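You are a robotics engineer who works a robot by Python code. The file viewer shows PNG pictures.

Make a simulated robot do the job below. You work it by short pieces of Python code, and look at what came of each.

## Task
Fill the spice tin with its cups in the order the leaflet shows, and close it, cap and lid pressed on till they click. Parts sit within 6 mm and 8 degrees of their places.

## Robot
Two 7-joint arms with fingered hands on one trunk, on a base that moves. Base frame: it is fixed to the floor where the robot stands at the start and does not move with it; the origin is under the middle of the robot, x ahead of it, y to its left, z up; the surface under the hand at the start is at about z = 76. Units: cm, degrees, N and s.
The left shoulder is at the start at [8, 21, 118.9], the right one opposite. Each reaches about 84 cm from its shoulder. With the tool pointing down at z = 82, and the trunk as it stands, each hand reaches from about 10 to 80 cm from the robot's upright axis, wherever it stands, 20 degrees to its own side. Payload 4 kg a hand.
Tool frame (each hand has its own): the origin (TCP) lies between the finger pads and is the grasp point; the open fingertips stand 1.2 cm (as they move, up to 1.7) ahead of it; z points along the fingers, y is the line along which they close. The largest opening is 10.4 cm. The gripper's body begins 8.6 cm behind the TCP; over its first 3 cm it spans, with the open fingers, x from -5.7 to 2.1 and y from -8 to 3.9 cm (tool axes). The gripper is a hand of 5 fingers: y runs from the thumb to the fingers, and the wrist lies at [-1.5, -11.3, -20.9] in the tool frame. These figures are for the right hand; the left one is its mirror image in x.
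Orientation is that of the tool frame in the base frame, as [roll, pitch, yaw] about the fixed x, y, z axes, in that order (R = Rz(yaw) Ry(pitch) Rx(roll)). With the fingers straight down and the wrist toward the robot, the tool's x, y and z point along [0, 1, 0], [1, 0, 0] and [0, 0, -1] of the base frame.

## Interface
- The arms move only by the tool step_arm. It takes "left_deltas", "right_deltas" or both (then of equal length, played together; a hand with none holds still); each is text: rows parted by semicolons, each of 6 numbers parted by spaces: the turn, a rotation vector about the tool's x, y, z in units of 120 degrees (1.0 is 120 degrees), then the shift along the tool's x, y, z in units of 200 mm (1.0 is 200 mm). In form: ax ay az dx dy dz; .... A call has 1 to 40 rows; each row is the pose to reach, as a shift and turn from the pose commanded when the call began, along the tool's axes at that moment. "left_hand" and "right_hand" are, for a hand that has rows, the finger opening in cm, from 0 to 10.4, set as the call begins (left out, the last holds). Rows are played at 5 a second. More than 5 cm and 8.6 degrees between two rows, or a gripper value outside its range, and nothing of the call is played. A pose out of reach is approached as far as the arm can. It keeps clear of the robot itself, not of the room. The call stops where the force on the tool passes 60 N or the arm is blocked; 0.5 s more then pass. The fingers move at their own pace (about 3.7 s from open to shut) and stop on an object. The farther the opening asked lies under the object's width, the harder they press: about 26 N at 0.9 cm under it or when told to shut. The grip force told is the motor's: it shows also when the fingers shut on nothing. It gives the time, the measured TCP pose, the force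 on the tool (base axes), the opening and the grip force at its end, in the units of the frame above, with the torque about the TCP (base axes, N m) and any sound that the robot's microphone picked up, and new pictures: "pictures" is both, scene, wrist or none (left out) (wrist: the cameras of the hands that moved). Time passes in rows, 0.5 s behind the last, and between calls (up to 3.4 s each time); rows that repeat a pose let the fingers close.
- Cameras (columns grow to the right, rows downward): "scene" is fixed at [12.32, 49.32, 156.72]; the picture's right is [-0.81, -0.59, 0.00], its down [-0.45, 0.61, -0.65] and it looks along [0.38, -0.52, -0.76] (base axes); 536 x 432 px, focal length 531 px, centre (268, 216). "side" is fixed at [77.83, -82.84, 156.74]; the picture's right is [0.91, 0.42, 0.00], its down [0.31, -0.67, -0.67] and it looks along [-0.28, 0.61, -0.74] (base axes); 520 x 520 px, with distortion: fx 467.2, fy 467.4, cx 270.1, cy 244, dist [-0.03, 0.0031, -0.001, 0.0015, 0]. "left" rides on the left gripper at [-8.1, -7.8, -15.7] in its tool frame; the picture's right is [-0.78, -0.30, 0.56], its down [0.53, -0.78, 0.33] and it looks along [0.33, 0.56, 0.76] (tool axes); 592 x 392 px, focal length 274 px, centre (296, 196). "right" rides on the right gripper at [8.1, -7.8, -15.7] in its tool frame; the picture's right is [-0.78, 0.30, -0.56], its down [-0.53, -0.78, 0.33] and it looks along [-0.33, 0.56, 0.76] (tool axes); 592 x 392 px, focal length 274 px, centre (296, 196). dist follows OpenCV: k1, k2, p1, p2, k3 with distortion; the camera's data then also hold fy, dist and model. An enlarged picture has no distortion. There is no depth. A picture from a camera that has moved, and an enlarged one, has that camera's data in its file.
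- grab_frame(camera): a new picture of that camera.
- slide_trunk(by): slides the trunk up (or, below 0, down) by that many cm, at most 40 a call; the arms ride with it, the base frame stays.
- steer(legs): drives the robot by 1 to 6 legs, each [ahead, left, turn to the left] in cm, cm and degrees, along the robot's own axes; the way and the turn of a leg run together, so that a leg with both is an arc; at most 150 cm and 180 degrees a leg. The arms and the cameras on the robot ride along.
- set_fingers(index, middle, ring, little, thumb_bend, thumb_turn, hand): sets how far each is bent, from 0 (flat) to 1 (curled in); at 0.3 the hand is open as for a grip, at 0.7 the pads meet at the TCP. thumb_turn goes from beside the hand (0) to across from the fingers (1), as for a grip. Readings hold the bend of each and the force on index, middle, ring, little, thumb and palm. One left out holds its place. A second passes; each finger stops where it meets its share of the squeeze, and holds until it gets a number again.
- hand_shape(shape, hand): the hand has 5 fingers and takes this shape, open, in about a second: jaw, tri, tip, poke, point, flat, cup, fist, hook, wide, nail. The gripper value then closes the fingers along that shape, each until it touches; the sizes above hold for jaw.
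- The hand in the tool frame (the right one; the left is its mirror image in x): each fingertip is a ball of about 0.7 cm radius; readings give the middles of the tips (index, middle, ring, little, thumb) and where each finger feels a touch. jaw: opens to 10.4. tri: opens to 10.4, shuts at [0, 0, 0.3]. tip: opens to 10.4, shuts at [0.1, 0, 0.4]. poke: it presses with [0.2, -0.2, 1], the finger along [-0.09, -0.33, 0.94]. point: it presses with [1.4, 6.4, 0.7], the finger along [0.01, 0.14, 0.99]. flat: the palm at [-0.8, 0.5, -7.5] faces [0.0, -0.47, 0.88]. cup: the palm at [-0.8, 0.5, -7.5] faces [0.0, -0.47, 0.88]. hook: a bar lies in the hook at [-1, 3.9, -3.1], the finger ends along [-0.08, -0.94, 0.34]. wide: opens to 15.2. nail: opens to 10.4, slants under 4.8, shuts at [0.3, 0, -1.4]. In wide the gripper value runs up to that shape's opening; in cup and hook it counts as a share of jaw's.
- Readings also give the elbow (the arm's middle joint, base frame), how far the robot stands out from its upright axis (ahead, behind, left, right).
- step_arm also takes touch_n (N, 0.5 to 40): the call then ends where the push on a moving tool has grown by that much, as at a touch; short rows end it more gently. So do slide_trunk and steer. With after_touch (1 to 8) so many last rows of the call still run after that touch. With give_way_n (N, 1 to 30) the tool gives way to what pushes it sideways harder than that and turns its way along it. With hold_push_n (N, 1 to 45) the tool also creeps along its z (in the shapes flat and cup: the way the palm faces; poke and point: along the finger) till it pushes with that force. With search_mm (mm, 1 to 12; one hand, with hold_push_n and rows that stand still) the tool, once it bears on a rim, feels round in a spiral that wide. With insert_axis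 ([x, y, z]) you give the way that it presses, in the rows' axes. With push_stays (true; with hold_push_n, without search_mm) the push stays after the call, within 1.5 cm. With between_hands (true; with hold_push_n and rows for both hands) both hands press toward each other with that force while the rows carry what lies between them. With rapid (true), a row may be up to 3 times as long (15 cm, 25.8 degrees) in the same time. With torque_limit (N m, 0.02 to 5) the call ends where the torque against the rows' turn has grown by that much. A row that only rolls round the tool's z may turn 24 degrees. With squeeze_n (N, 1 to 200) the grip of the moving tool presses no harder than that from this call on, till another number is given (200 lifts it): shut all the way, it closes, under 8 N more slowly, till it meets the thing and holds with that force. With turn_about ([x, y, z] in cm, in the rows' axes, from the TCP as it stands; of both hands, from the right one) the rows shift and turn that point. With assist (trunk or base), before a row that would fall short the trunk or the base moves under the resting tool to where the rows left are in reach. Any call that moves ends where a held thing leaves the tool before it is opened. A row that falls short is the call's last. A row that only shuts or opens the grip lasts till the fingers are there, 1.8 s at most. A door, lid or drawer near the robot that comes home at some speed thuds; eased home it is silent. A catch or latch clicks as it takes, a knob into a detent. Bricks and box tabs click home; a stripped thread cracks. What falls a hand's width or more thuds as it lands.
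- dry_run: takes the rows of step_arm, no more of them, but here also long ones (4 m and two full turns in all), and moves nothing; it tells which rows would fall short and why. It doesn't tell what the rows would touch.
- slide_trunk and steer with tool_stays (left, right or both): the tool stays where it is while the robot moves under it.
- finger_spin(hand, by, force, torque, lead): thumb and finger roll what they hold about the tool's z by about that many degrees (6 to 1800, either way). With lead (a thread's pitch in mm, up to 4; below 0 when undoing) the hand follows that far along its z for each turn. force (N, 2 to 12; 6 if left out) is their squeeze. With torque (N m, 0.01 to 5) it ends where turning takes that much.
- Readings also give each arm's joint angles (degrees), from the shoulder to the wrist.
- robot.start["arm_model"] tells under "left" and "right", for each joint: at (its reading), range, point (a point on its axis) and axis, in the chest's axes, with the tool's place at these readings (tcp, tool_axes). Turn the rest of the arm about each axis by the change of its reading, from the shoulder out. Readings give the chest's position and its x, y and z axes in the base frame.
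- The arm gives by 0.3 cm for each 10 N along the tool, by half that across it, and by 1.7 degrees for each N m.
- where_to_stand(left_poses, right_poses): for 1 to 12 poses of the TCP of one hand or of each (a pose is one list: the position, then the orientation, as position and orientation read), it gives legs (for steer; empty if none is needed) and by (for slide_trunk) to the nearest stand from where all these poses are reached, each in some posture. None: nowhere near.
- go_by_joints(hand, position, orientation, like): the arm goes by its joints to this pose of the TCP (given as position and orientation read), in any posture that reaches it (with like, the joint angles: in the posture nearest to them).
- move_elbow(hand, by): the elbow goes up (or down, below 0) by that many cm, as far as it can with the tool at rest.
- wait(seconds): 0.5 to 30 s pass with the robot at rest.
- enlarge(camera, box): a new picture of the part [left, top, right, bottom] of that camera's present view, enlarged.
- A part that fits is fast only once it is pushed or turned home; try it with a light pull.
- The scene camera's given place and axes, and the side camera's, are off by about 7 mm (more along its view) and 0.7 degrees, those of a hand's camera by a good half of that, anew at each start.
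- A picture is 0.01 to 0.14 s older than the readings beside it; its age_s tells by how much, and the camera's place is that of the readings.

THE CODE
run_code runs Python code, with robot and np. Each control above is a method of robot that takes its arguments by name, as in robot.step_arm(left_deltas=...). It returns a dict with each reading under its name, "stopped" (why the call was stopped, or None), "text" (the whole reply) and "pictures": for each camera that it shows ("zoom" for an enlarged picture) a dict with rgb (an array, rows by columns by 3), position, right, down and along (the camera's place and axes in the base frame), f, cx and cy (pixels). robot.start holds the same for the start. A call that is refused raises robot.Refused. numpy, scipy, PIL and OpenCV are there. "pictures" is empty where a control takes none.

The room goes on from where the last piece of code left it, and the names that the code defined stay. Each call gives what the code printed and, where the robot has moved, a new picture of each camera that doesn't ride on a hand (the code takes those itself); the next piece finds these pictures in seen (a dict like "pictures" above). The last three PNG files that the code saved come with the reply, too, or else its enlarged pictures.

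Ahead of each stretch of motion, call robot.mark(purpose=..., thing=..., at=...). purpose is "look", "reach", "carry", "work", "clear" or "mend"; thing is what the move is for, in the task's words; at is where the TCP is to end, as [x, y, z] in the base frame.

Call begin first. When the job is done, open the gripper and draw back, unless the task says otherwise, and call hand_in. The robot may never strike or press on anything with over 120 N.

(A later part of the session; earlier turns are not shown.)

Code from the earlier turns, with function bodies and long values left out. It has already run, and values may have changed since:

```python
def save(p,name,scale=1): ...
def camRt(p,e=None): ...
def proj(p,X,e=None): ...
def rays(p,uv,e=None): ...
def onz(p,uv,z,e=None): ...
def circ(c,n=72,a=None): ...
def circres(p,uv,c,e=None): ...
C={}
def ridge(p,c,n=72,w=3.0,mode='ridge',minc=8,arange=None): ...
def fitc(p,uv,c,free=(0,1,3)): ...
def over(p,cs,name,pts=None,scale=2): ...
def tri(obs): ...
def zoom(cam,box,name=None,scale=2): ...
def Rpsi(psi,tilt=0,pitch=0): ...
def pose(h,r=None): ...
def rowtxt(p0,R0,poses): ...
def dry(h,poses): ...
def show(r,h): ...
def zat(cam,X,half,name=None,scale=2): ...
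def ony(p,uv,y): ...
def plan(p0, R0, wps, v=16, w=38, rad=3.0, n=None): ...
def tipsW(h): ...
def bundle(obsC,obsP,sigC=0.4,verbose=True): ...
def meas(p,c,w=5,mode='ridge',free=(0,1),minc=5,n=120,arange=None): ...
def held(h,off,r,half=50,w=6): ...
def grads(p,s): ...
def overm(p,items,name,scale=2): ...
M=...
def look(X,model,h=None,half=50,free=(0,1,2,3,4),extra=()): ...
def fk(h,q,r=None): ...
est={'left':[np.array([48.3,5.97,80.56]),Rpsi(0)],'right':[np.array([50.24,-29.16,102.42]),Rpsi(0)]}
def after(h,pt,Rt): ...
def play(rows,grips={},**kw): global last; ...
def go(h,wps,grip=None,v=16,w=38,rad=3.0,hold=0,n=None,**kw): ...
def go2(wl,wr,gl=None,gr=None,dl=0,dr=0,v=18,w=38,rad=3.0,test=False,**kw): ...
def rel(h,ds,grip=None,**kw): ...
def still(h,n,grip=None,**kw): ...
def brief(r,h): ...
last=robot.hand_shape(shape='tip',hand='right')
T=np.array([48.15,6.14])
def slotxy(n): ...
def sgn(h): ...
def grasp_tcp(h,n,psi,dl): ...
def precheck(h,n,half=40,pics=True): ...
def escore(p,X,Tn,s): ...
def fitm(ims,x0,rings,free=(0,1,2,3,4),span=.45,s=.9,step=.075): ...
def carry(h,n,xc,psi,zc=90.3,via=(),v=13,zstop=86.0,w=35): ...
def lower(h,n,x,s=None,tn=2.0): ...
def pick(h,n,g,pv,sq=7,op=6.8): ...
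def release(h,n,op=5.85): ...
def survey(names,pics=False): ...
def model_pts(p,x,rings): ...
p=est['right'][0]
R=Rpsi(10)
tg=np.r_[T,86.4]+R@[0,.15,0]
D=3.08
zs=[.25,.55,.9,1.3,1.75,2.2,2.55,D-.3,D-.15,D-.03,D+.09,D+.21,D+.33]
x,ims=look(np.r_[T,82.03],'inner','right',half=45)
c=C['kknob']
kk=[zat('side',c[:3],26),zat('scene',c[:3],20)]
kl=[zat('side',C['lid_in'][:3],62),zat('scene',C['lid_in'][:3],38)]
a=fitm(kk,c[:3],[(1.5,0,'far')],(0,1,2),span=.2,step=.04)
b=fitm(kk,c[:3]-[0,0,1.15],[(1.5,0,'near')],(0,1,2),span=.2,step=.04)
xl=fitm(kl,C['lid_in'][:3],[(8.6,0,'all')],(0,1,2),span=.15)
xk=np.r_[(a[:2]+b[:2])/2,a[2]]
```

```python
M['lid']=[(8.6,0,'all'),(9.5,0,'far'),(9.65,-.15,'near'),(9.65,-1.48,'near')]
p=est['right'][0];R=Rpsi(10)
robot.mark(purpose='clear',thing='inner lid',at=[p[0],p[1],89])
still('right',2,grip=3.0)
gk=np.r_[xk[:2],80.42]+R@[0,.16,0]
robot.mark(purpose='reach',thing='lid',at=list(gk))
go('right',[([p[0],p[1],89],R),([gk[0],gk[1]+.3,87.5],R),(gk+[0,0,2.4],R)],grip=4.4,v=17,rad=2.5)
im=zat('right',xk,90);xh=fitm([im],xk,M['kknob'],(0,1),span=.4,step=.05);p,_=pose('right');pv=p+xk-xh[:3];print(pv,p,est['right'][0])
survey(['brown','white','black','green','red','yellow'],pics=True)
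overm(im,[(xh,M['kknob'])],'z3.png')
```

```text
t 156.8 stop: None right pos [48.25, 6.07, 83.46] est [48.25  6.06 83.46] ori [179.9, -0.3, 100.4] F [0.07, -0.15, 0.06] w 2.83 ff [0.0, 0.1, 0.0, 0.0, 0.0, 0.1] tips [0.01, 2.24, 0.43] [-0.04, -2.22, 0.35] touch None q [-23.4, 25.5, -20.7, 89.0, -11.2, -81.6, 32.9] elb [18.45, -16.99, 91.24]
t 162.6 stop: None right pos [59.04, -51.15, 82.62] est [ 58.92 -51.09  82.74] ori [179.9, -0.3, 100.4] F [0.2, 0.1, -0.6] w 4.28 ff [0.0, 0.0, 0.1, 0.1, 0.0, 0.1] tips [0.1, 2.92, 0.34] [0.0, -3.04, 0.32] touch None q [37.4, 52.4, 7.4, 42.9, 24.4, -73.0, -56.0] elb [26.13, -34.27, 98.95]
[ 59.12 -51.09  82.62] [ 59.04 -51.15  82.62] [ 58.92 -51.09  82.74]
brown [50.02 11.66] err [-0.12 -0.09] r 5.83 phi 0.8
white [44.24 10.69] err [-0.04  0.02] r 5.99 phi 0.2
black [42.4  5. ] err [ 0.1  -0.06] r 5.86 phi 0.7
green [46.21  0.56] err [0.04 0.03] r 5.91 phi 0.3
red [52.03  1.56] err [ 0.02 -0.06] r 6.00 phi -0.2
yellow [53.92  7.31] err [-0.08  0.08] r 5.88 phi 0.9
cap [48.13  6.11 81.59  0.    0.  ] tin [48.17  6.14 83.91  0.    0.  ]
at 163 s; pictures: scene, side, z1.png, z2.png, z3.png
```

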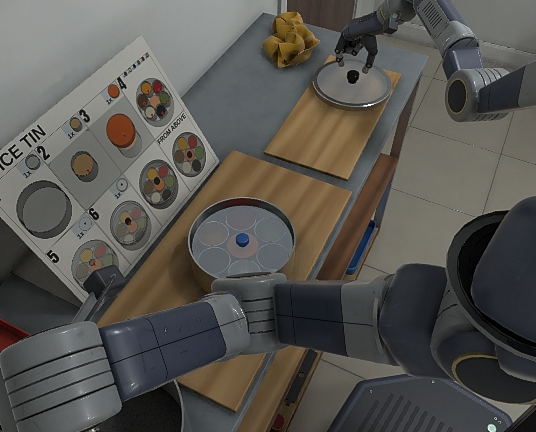

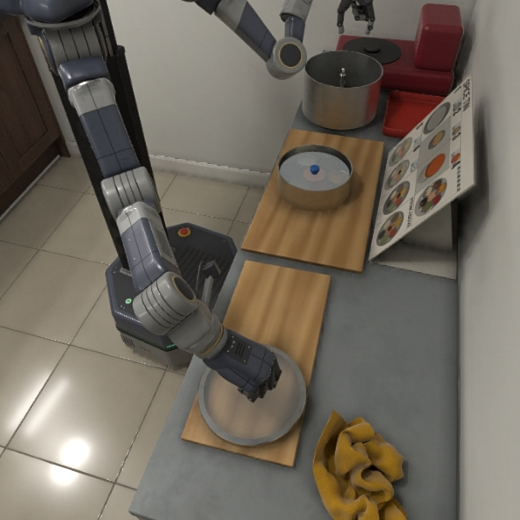

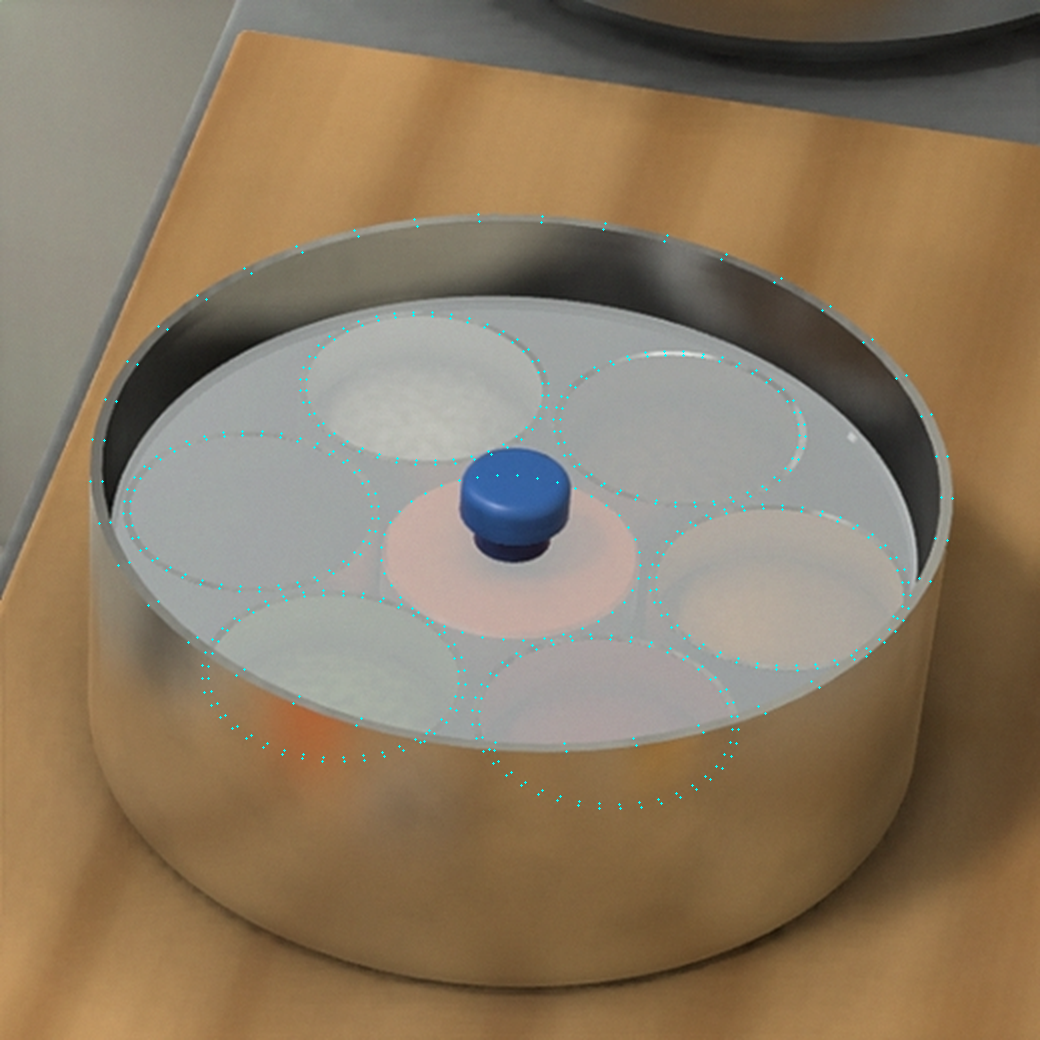

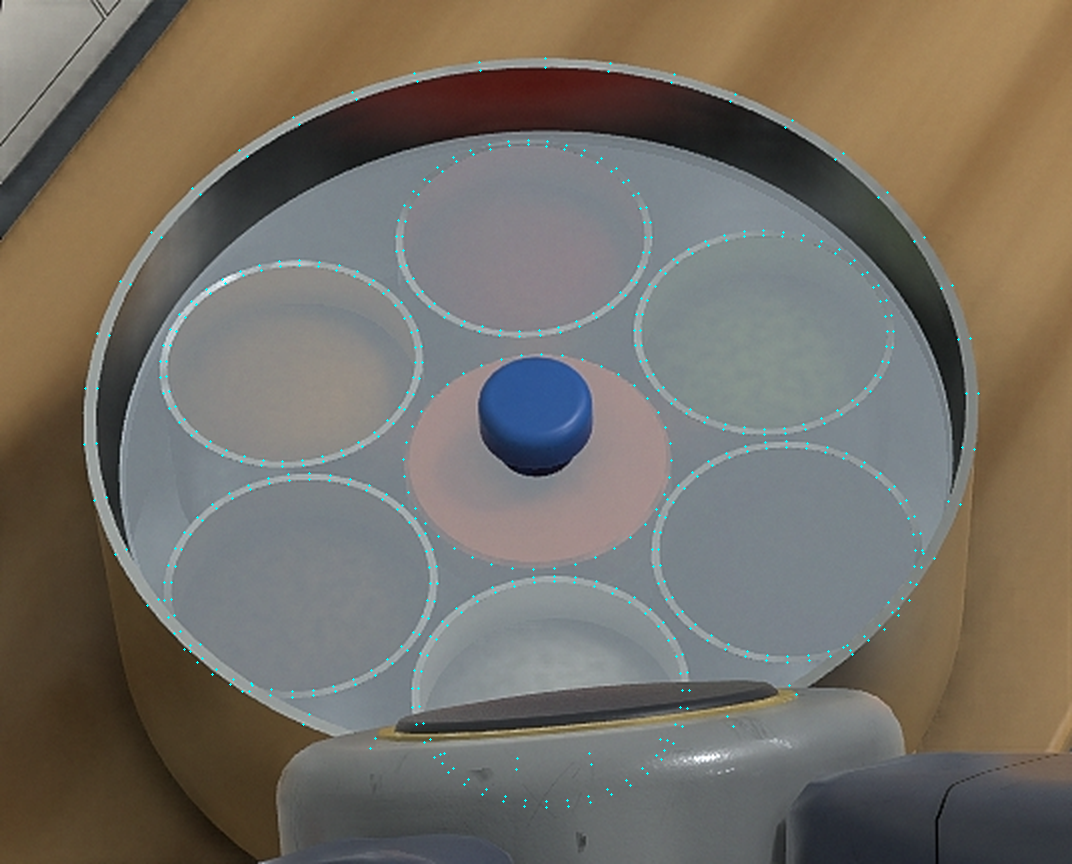

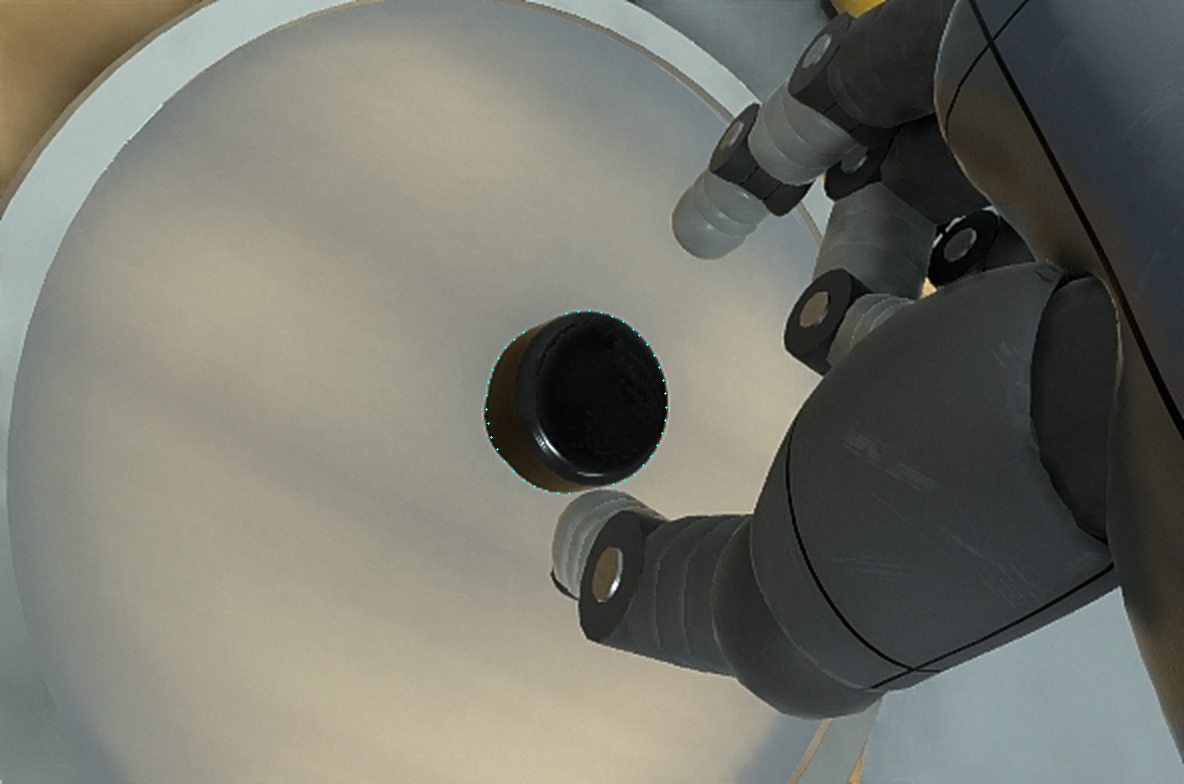

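```python
est['right'][0][:2]=.8*pv[:2]+.2*est['right'][0][:2];d=gk-est['right'][0]
rel('right',[d*[.4,.4,.12],d*[.8,.8,.4],d*[1,1,.72],d*[1,1,.93],d],touch_n=3)
assert not last['stopped']
still('right',2,grip=0,squeeze_n=12)
im=zat('right',xk,90);xh=fitm([im],xk,M['kknob'],(0,1),span=.4,step=.05);p,Rm=pose('right');off=Rm.T@(xh[:3]-p);print(off)
assert abs(off[0])<.25 and min(last['right_finger forces'][0],last['right_finger forces'][4])>7
T=np.array([48.16,6.14])
p=est['right'][0];tg=np.r_[T,88.2]-R@(off*[1,1,0])
robot.mark(purpose='carry',thing='lid',at=[tg[0],tg[1],86.2])
go('right',[([p[0],p[1],91],R),([tg[0],tg[1],91],R),(tg,R)],v=14,rad=3)
x,ims=look(np.r_[T,86.2],'lid','right',half=50,extra=[(C['tin'][:3],M['tin'])])
print(fitm(ims[:2],x[:3]+[0,0,2.2],M['kknob'],(0,1,2)))
```

```text
t 164.1 stop: None right pos [58.97, -51.05, 80.27] est [ 58.9  -51.05  80.36] ori [179.9, -0.3, 100.4] F [0.3, -0.6, 0.3] w 4.28 ff [0.0, 0.1, 0.0, 0.0, 0.0, 0.0] tips [0.1, 2.92, 0.34] [0.0, -3.04, 0.32] touch None q [37.4, 51.2, 7.7, 40.6, 24.9, -70.0, -57.8] elb [25.75, -34.62, 98.72]
t 165.8 stop: None right pos [58.98, -51.04, 80.27] est [ 58.93 -51.05  80.32] ori [179.9, -0.3, 100.4] F [-0.18, -0.38, 0.02] w 2.31 ff [11.4, 0.0, 0.0, 0.1, 11.4, 0.0] tips [0.05, 1.63, 0.44] [-0.04, -2.21, 0.19] touch [[0.24, 1.17, 0.45], None, None, None, [0.06, -1.69, 0.31]] q [37.3, 51.2, 7.7, 40.7, 24.9, -70.0, -57.7] elb [25.75, -34.62, 98.72]
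[ 0.26 -0.41 -0.36]
Traceback (most recent call last):
  File "code53", line 7, in <module>
    assert abs(off[0])<.25 and min(last['right_finger forces'][0],last['right_finger forces'][4])>7
           ^^^^^^^^^^^^^^^^^^^^^^^^^^^^^^^^^^^^^^^^^^^^^^^^^^^^^^^^^^^^^^^^^^^^^^^^^^^^^^^^^^^^^^^^
AssertionError
at 166 s; pictures: scene, side, 483_zoom.png
```

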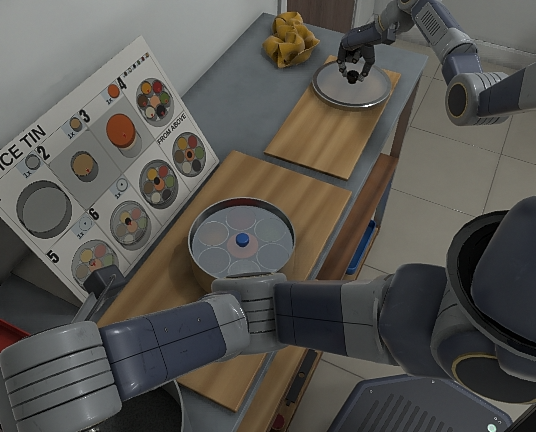

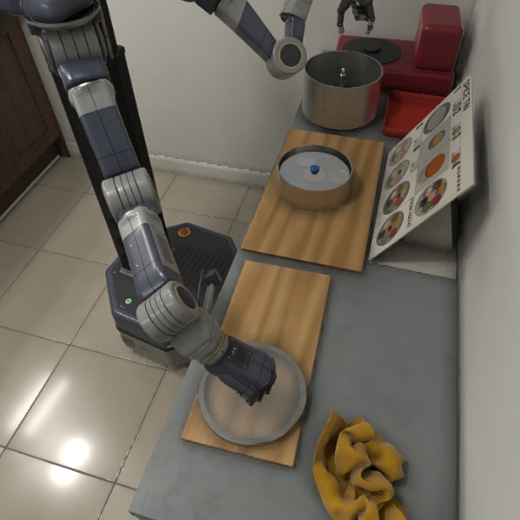

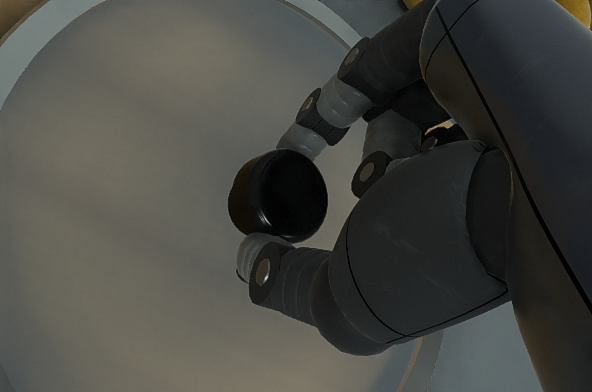

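```python
T=np.array([48.16,6.14]);off=np.array([.2,-.33,0])
p=est['right'][0];tg=np.r_[T,88.2]-R@off
robot.mark(purpose='carry',thing='lid',at=[tg[0],tg[1],86.2])
go('right',[([p[0],p[1],91],R),([tg[0],tg[1],91],R),(tg,R)],v=14,rad=3)
x,ims=look(np.r_[T,86.25],'lid','right',half=50,extra=[(C['tin'][:3],M['tin'])])
print(fitm(ims[:2],x[:3]+[0,0,2.2],M['kknob'],(0,1,2)))
```

```text
t 172.7 stop: None right pos [48.16, 6.01, 88.44] est [48.38  6.   88.3 ] ori [179.9, -0.3, 100.4] F [0.2, 0.9, -1.9] w 2.24 ff [11.2, 0.0, 0.1, 0.0, 11.3, 0.1] tips [0.07, 1.76, 0.36] [0.1, -2.21, 0.27] touch [[0.12, 1.28, 0.36], None, None, None, [0.2, -1.67, 0.45]] q [-24.5, 30.3, -19.3, 92.9, -9.9, -89.9, 31.0] elb [20.54, -16.13, 92.25]
lid fixed cams [48.    6.2  86.36  0.42 -0.01]
   hand cam [47.98  6.29 86.36  0.42 -0.01] tool [ 0.2  -0.13  2.08] [ 0.3  -0.13  2.08]
[47.99  6.21 88.54  0.    0.  ]
at 173 s; pictures: scene, side, z1.png, z2.png, z3.png
```

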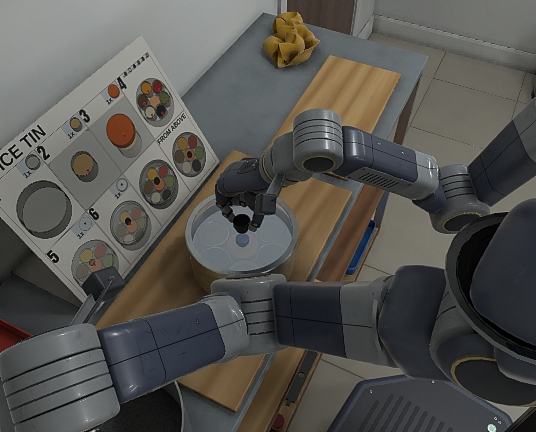

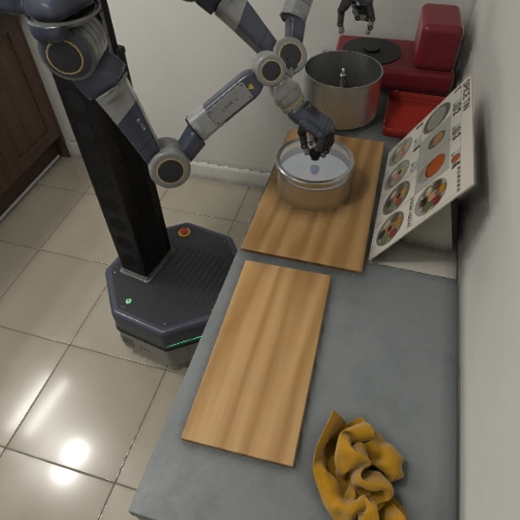

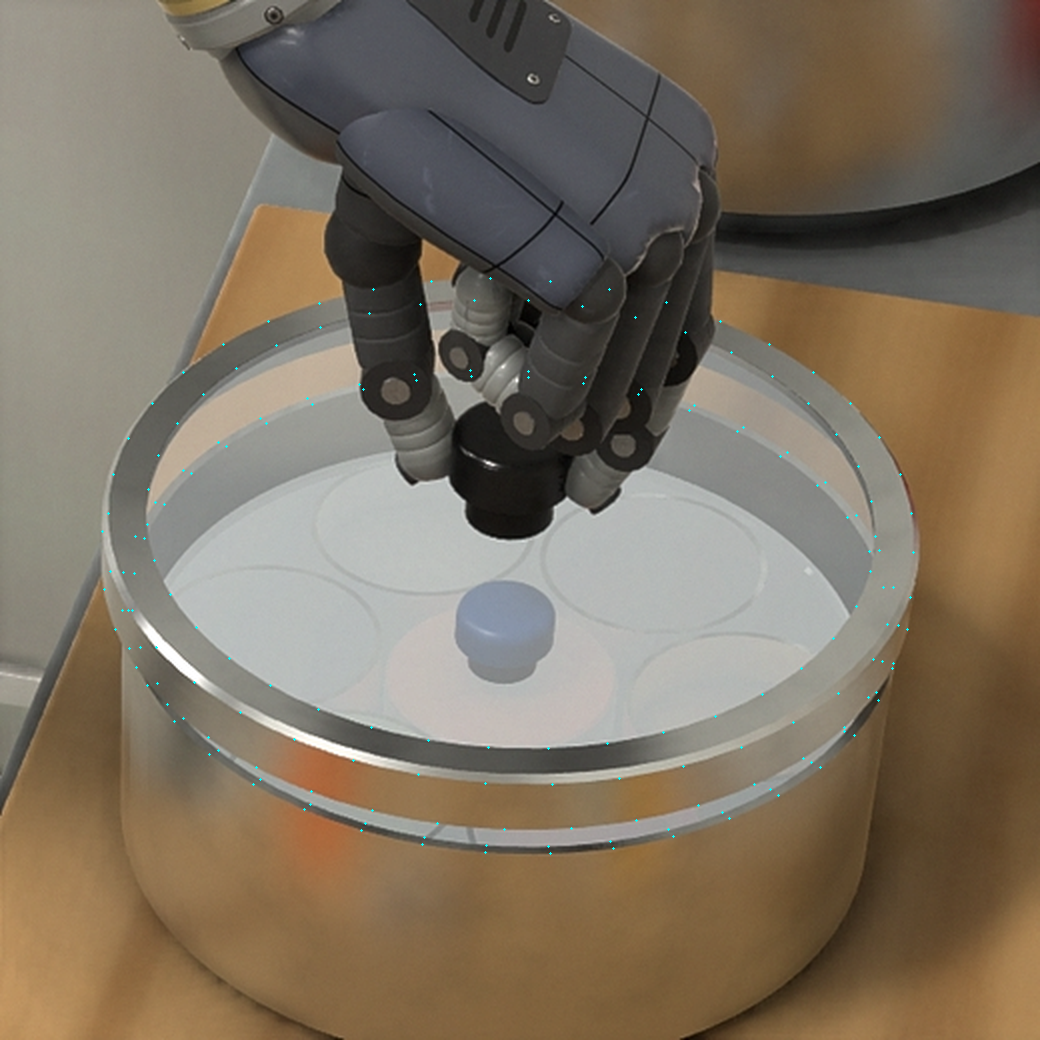

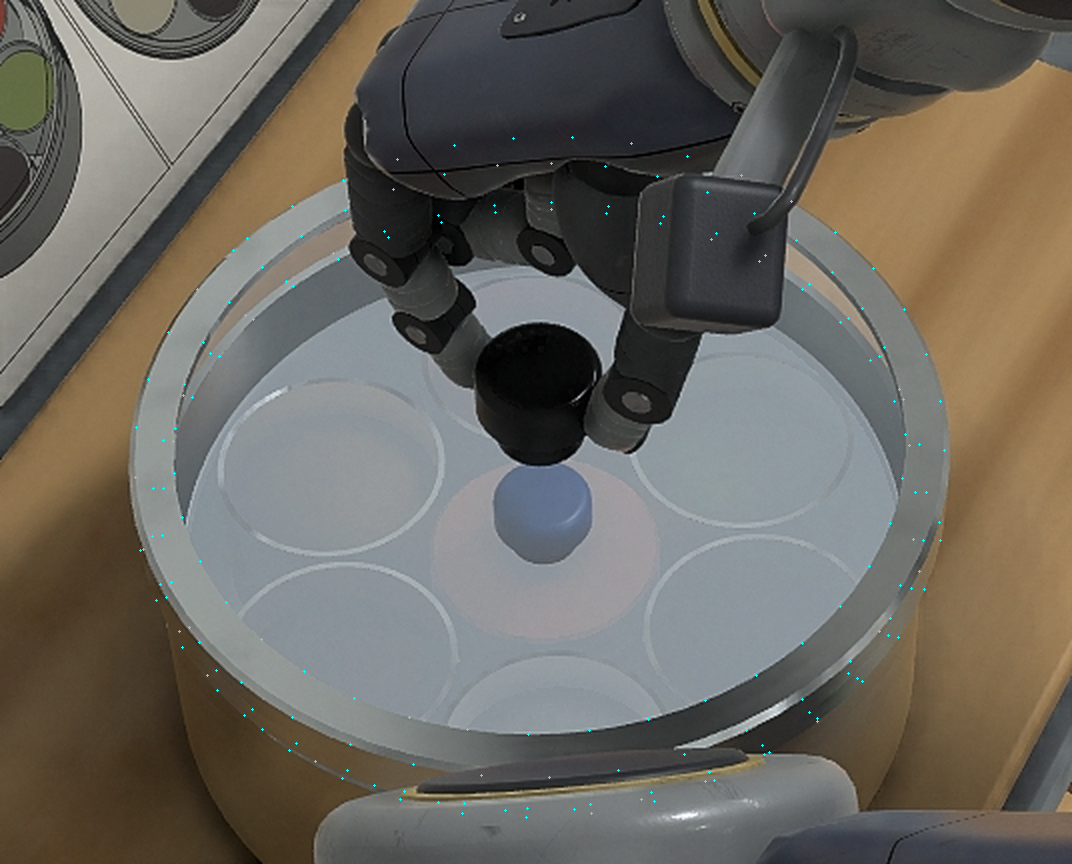

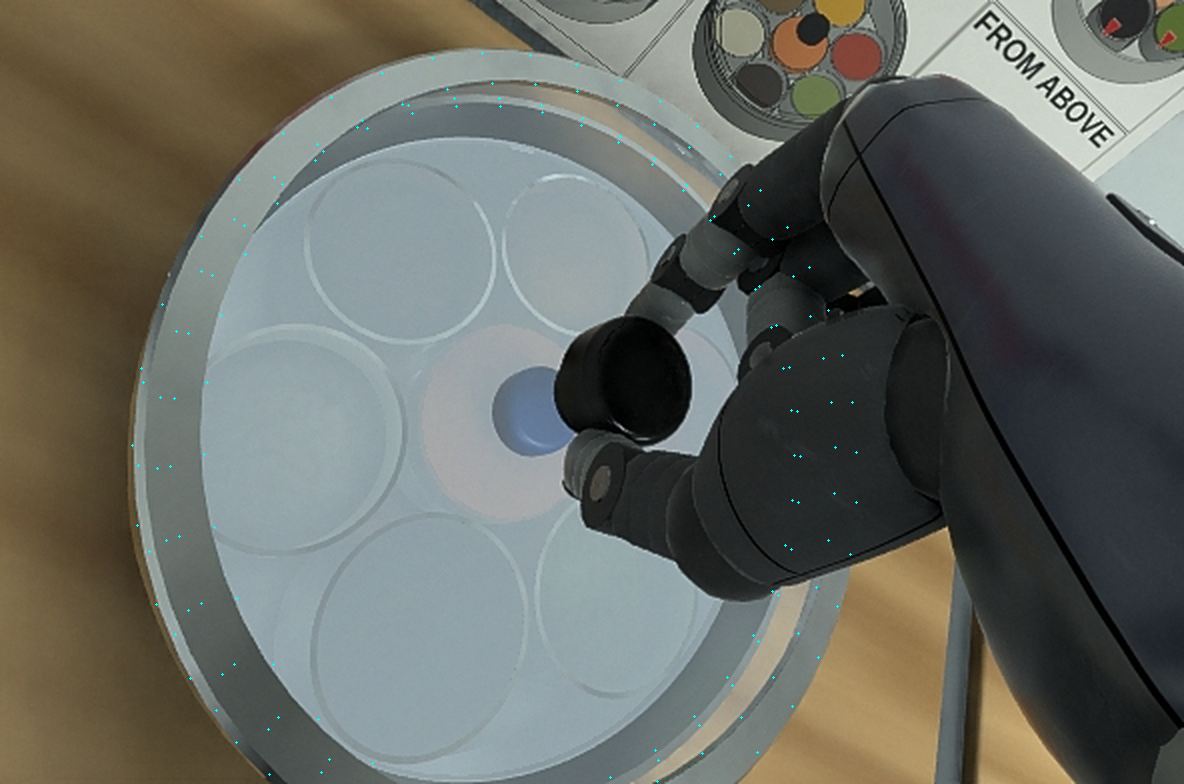

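```python
zs=[.2,.45,.7,.9,1.1,1.3,1.5,1.7,1.85,2.0,2.15,2.3,2.45,2.6]
rel('right',[(.16*min(1,(i+1)/2),-.06*min(1,(i+1)/2),-z) for i,z in enumerate(zs)],touch_n=4)
x,ims=look(np.r_[T,est['right'][0][2]-2.0],'lid','right',half=50)
print(fitm(ims[:2],x[:3]+[0,0,2.2],M['kknob'],(0,1,2)))
```

```text
t 176.1 stop: stopped in row 14 (right hand): the force on the tool changed by as much as was asked; the commanded pose now lies on the row's line, as far along as the tool got right pos [48.39, 5.98, 86.25] est [48.39  5.98 86.25] ori [179.9, -0.3, 100.4] F [-0.1, 0.3, -0.4] w 2.27 ff [11.6, 0.0, 0.1, 0.0, 11.6, 0.0] tips [0.07, 1.76, 0.36] [-0.02, -2.06, 0.39] touch [[0.08, 1.29, 0.36], None, None, None, [0.13, -1.59, 0.29]] q [-24.3, 28.3, -19.4, 91.0, -10.5, -86.2, 31.5] elb [19.63, -16.31, 91.79]
lid fixed cams [48.21  6.11 84.32 -0.06  0.12]
   hand cam [48.22  6.13 84.32 -0.06  0.12] tool [ 0.15 -0.15  1.93] [ 0.17 -0.15  1.93]
[48.19  6.13 86.51  0.    0.  ]
at 176 s; pictures: scene, side, z1.png, z2.png, z3.png
```

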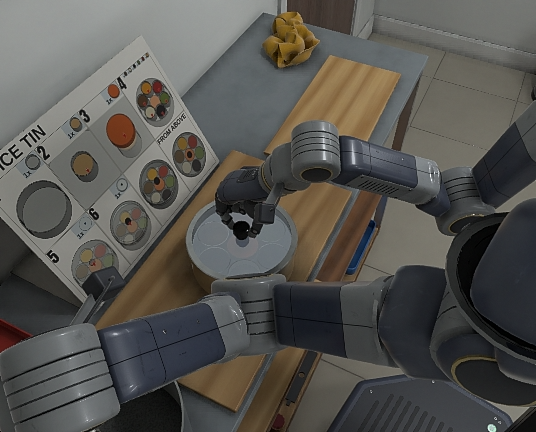

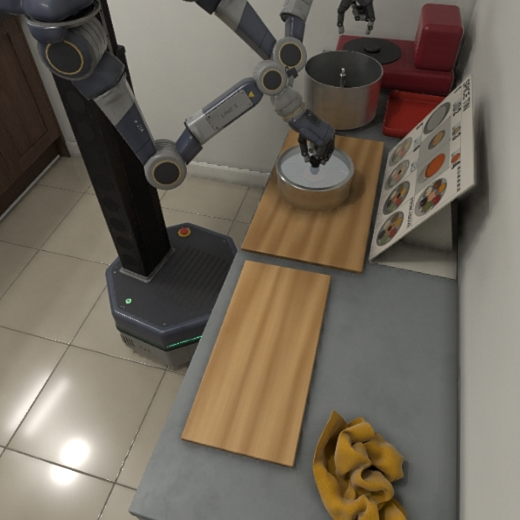

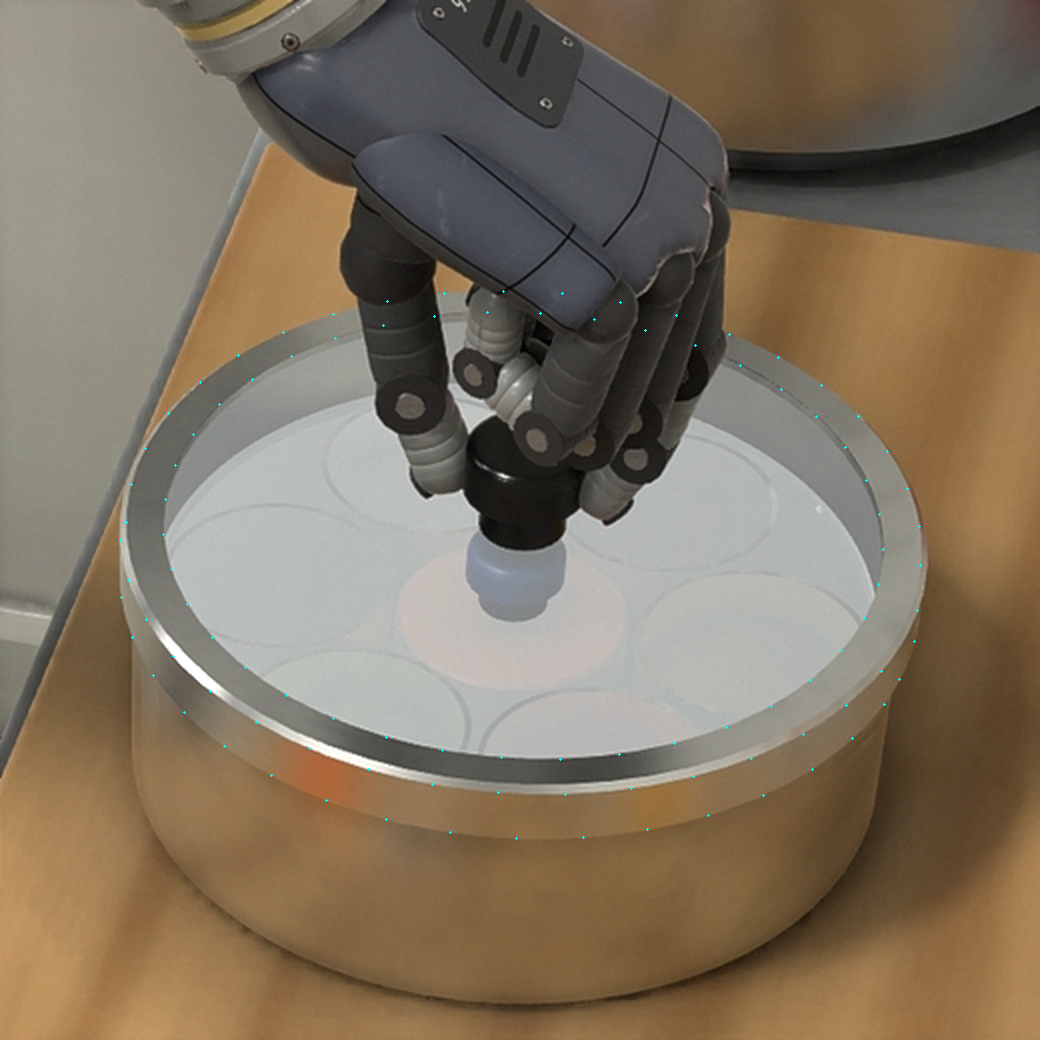

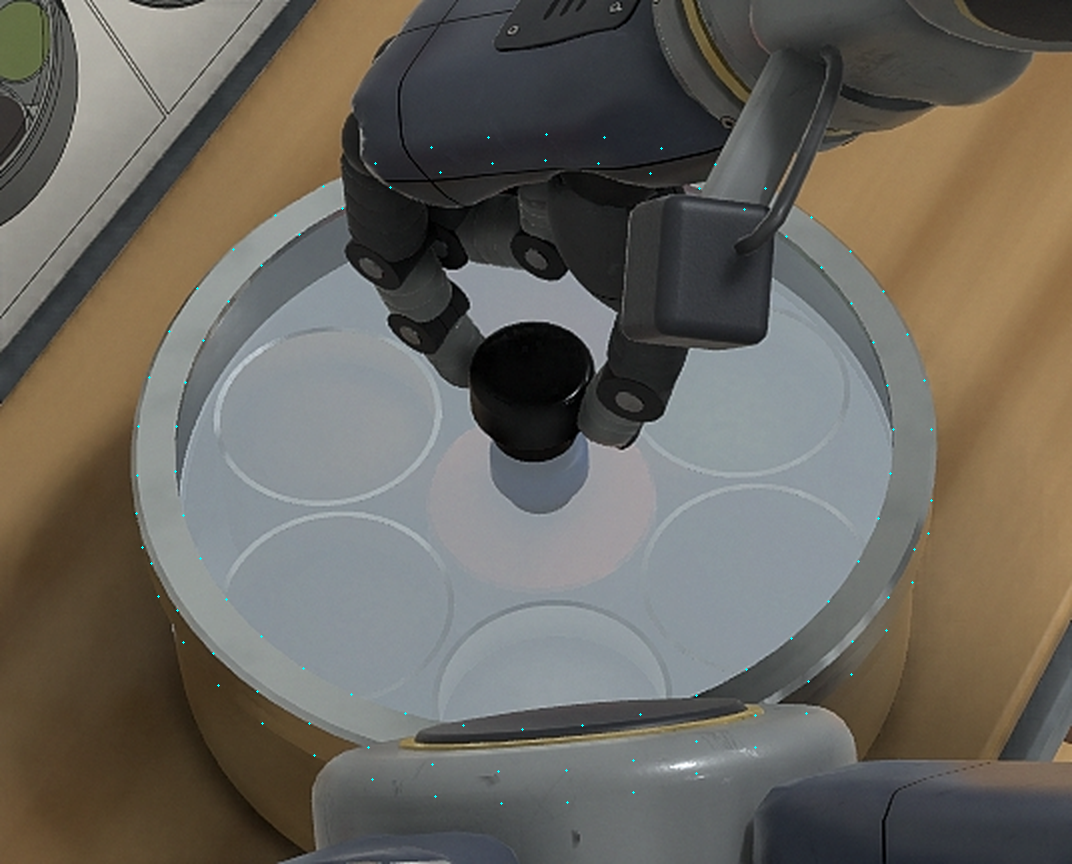

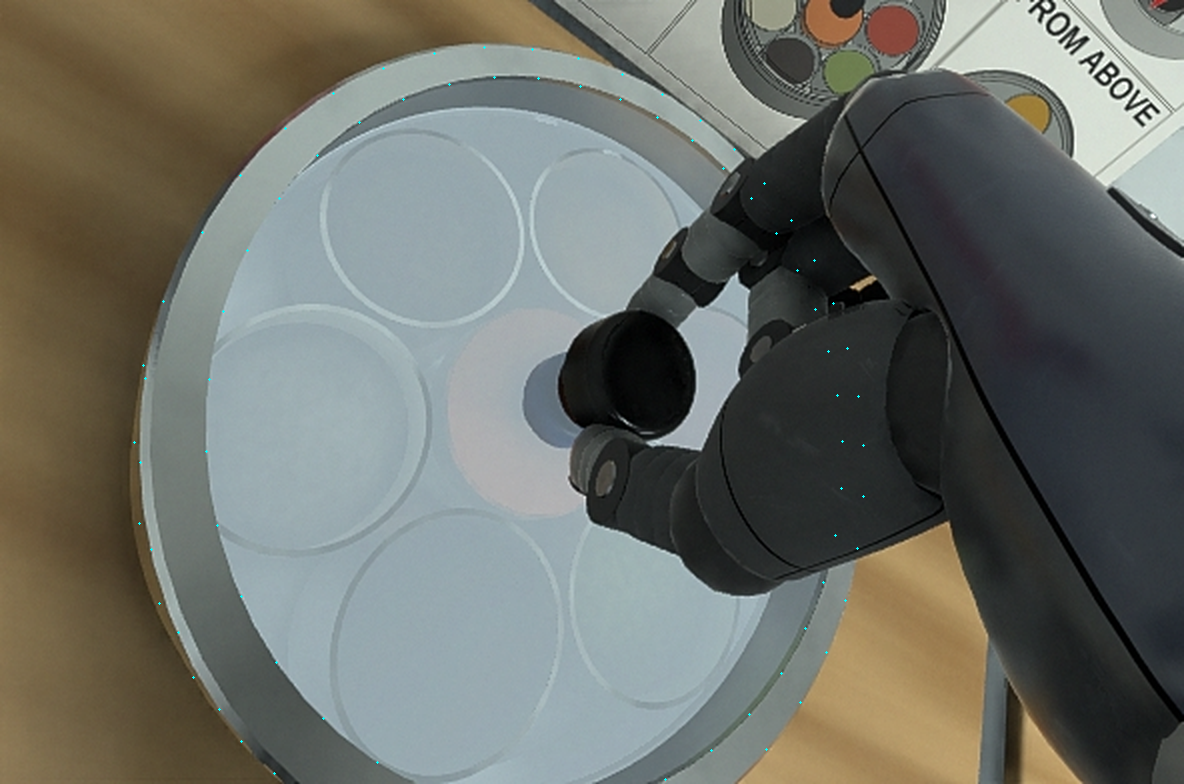

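```python
robot.mark(purpose='work',thing='lid',at=[48.4,6.1,87.7])
d=R@[.1,.05,0]
rel('right',[(0,0,0),(0,0,0),(0,0,.15),(0,0,1.0),(d[0]/2,d[1]/2,2.0),(d[0],d[1],2.4)],grip=3.6)
still('right',3,grip=0,squeeze_n=8)
rel('right',[(0,0,-.15*i) for i in range(2,20)],touch_n=30)
x,ims=look(np.r_[T,84.2],'lid',None,half=50)
```

```text
t 178.4 stop: None right pos [48.31, 6.02, 88.62] est [48.38  6.06 88.64] ori [179.9, -0.3, 100.4] F [0.3, 0.4, 0.1] w 3.51 ff [0.0, 0.0, 0.0, 0.0, 0.1, 0.0] tips [-0.04, 2.5, 0.42] [0.0, -2.56, 0.35] touch None q [-24.5, 30.8, -19.0, 92.9, -9.8, -90.3, 30.7] elb [20.79, -15.95, 92.09]
  * heard snap
t 180.5 stop: None right pos [48.31, 6.02, 88.58] est [48.35  6.04 88.61] ori [179.9, -0.3, 100.4] F [0.06, 0.04, -0.08] w 0.0 ff [0.0, 0.0, 0.1, 0.0, 0.0, 0.1] tips [0.24, 0.39, 0.39] [-0.01, -0.76, 0.28] touch None q [-24.6, 30.8, -19.0, 92.8, -9.8, -90.3, 30.7] elb [20.79, -15.95, 92.09]
t 184.3 stop: stopped in row 16 (right hand): the force on the tool changed by as much as was asked; the commanded pose now lies on the row's line, as far along as the tool got right pos [48.47, 6.27, 87.96] est [48.47  6.27 87.96] ori [179.9, -0.6, 100.5] F [-0.8, 1.7, 3.9] w 0.0 ff [0.0, 0.0, 0.0, 0.0, 0.0, 0.0] tips [0.2, 0.2, 0.48] [-0.45, -0.64, 0.19] touch None q [-24.6, 30.2, -18.9, 92.0, -9.6, -88.7, 30.9] elb [20.22, -15.75, 92.04]
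lid fixed cams [48.22  6.1  84.33 -0.02  0.  ]
at 184 s; pictures: scene, side, z1.png, z2.png
```

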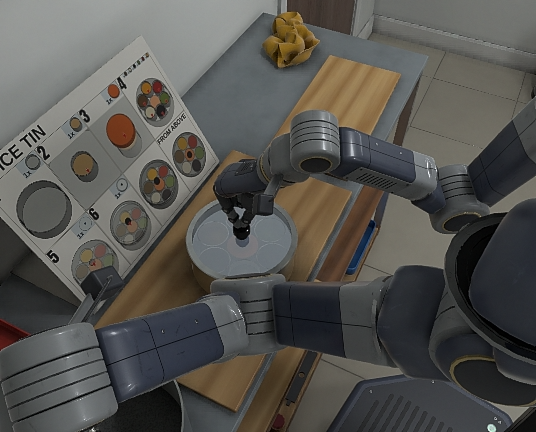

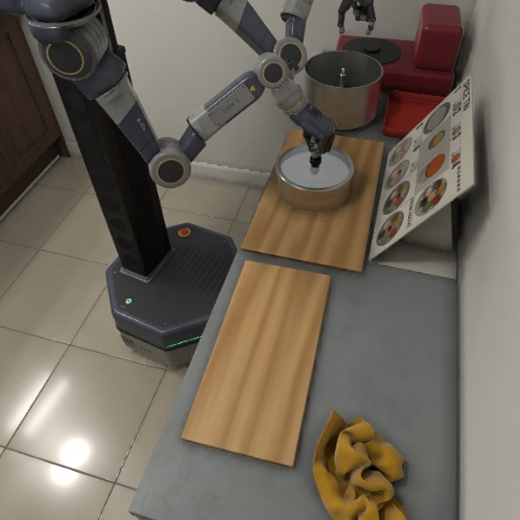

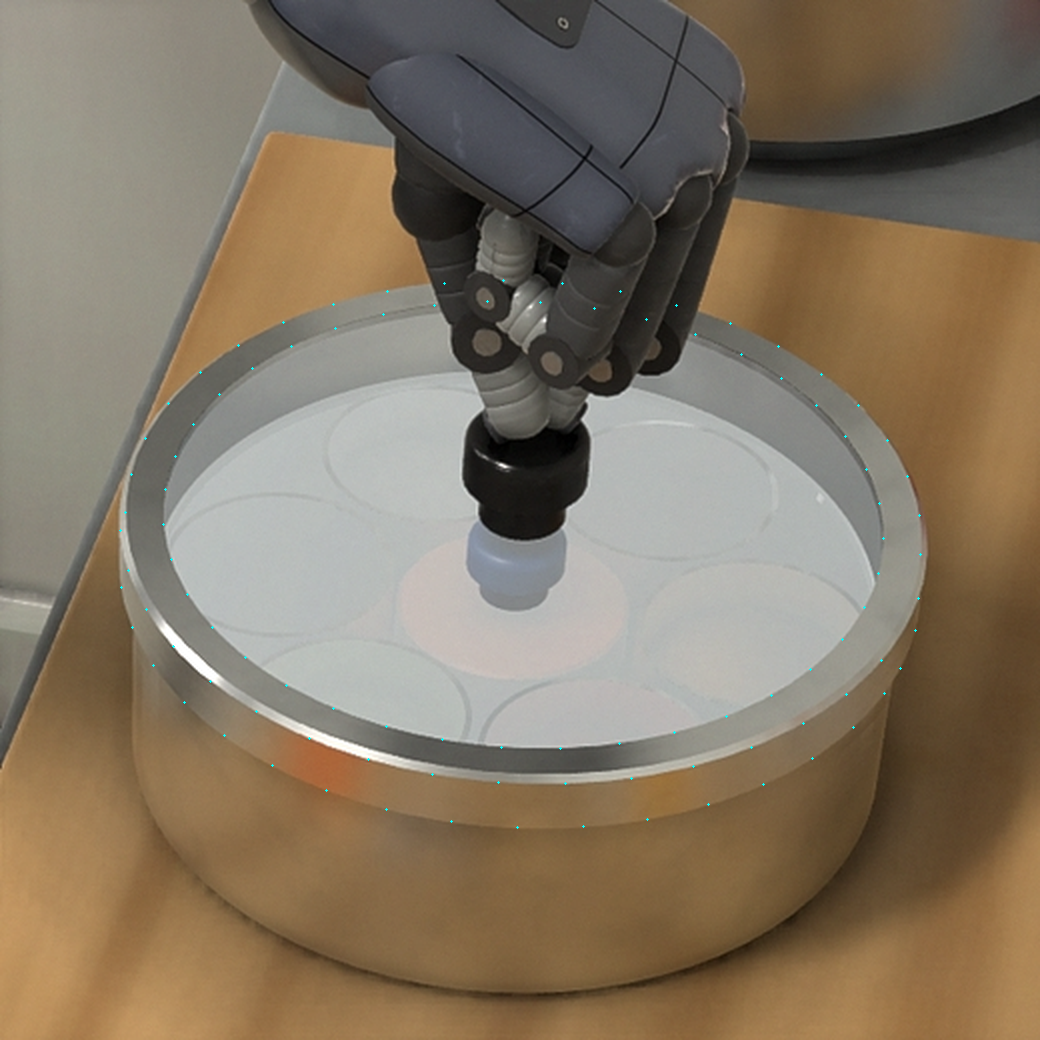

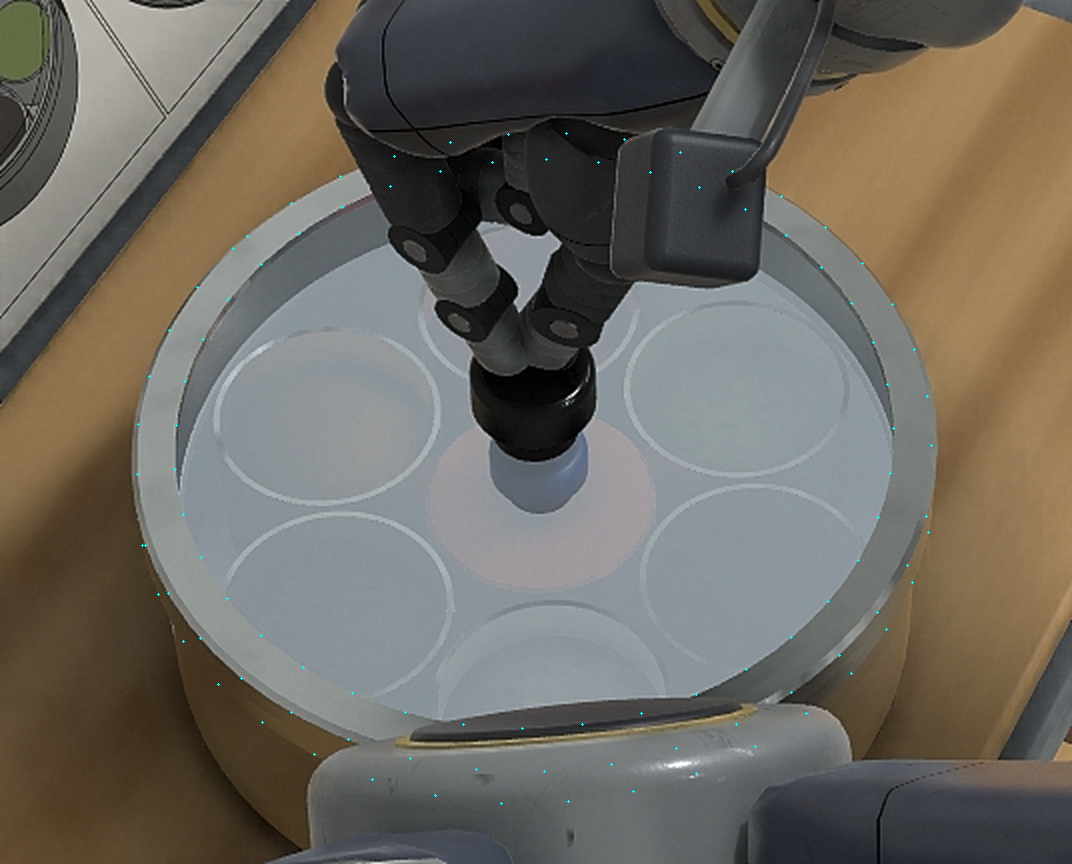

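```python
robot.mark(purpose='work',thing='lid',at=[48.38,6.12,86.5])
p=est['right'][0];gk=np.r_[48.21,6.11,86.3]+R@[0,.17,0];d=gk-p;d[1]=-.05;print(d)
rel('right',[(0,0,.2),(0,0,.35),(0,0,.4),(d[0]/2,d[1]/2,.4),(d[0],d[1],.35),(d[0],d[1],.25),(d[0],d[1],0),(d[0],d[1],-.5),(d[0],d[1],-1.1),(d[0],d[1],-1.5),d],grip=4.2,touch_n=4)
assert not last['stopped']
still('right',3,grip=0,squeeze_n=12)
rel('right',[(0,0,.06),(0,0,.12),(0,0,.18),(0,0,.24),(0,0,.24),(0,0,.24),(0,0,.24)])
x,ims=look(np.r_[T,84.35],'lid',None,half=50,extra=[(C['tin'][:3],[(9.3,-6.6,'near')])])
```

```text
[-0.09 -0.05 -1.66]
t 187.0 stop: None right pos [48.23, 6.02, 86.21] est [48.32  6.14 86.26] ori [179.9, -0.4, 100.6] F [0.3, -0.5, -0.4] w 4.17 ff [0.0, 0.0, 0.1, 0.0, 0.0, 0.0] tips [0.07, 2.73, 0.37] [0.0, -2.85, 0.26] touch None q [-24.3, 27.7, -19.2, 91.5, -10.4, -85.8, 31.3] elb [19.42, -16.79, 91.47]
t 188.9 stop: None right pos [48.26, 6.02, 86.2] est [48.3   6.09 86.24] ori [179.9, -0.4, 100.6] F [0.41, -0.27, 0.02] w 2.24 ff [12.3, 0.0, 0.1, 0.0, 11.0, 0.0] tips [0.09, 1.79, 0.4] [-0.01, -2.0, 0.26] touch [[0.03, 1.43, 0.45], None, None, None, [0.1, -1.49, 0.28]] q [-24.3, 27.7, -19.2, 91.5, -10.4, -85.8, 31.4] elb [19.42, -16.79, 91.47]
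t 190.4 stop: None right pos [48.28, 6.03, 86.24] est [48.29  6.07 86.38] ori [179.9, -0.4, 100.6] F [0.05, -1.11, -2.15] w 2.21 ff [11.1, 0.0, 0.0, 0.0, 11.3, 0.0] tips [0.09, 1.79, 0.4] [-0.01, -2.0, 0.26] touch [[0.04, 1.39, 0.4], None, None, None, [0.1, -1.51, 0.4]] q [-24.3, 27.8, -19.2, 91.4, -10.4, -85.9, 31.3] elb [19.67, -16.65, 91.46]
lid fixed cams [48.22  6.09 84.32 -0.09 -0.04]
at 190 s; pictures: scene, side, z1.png, z2.png
```

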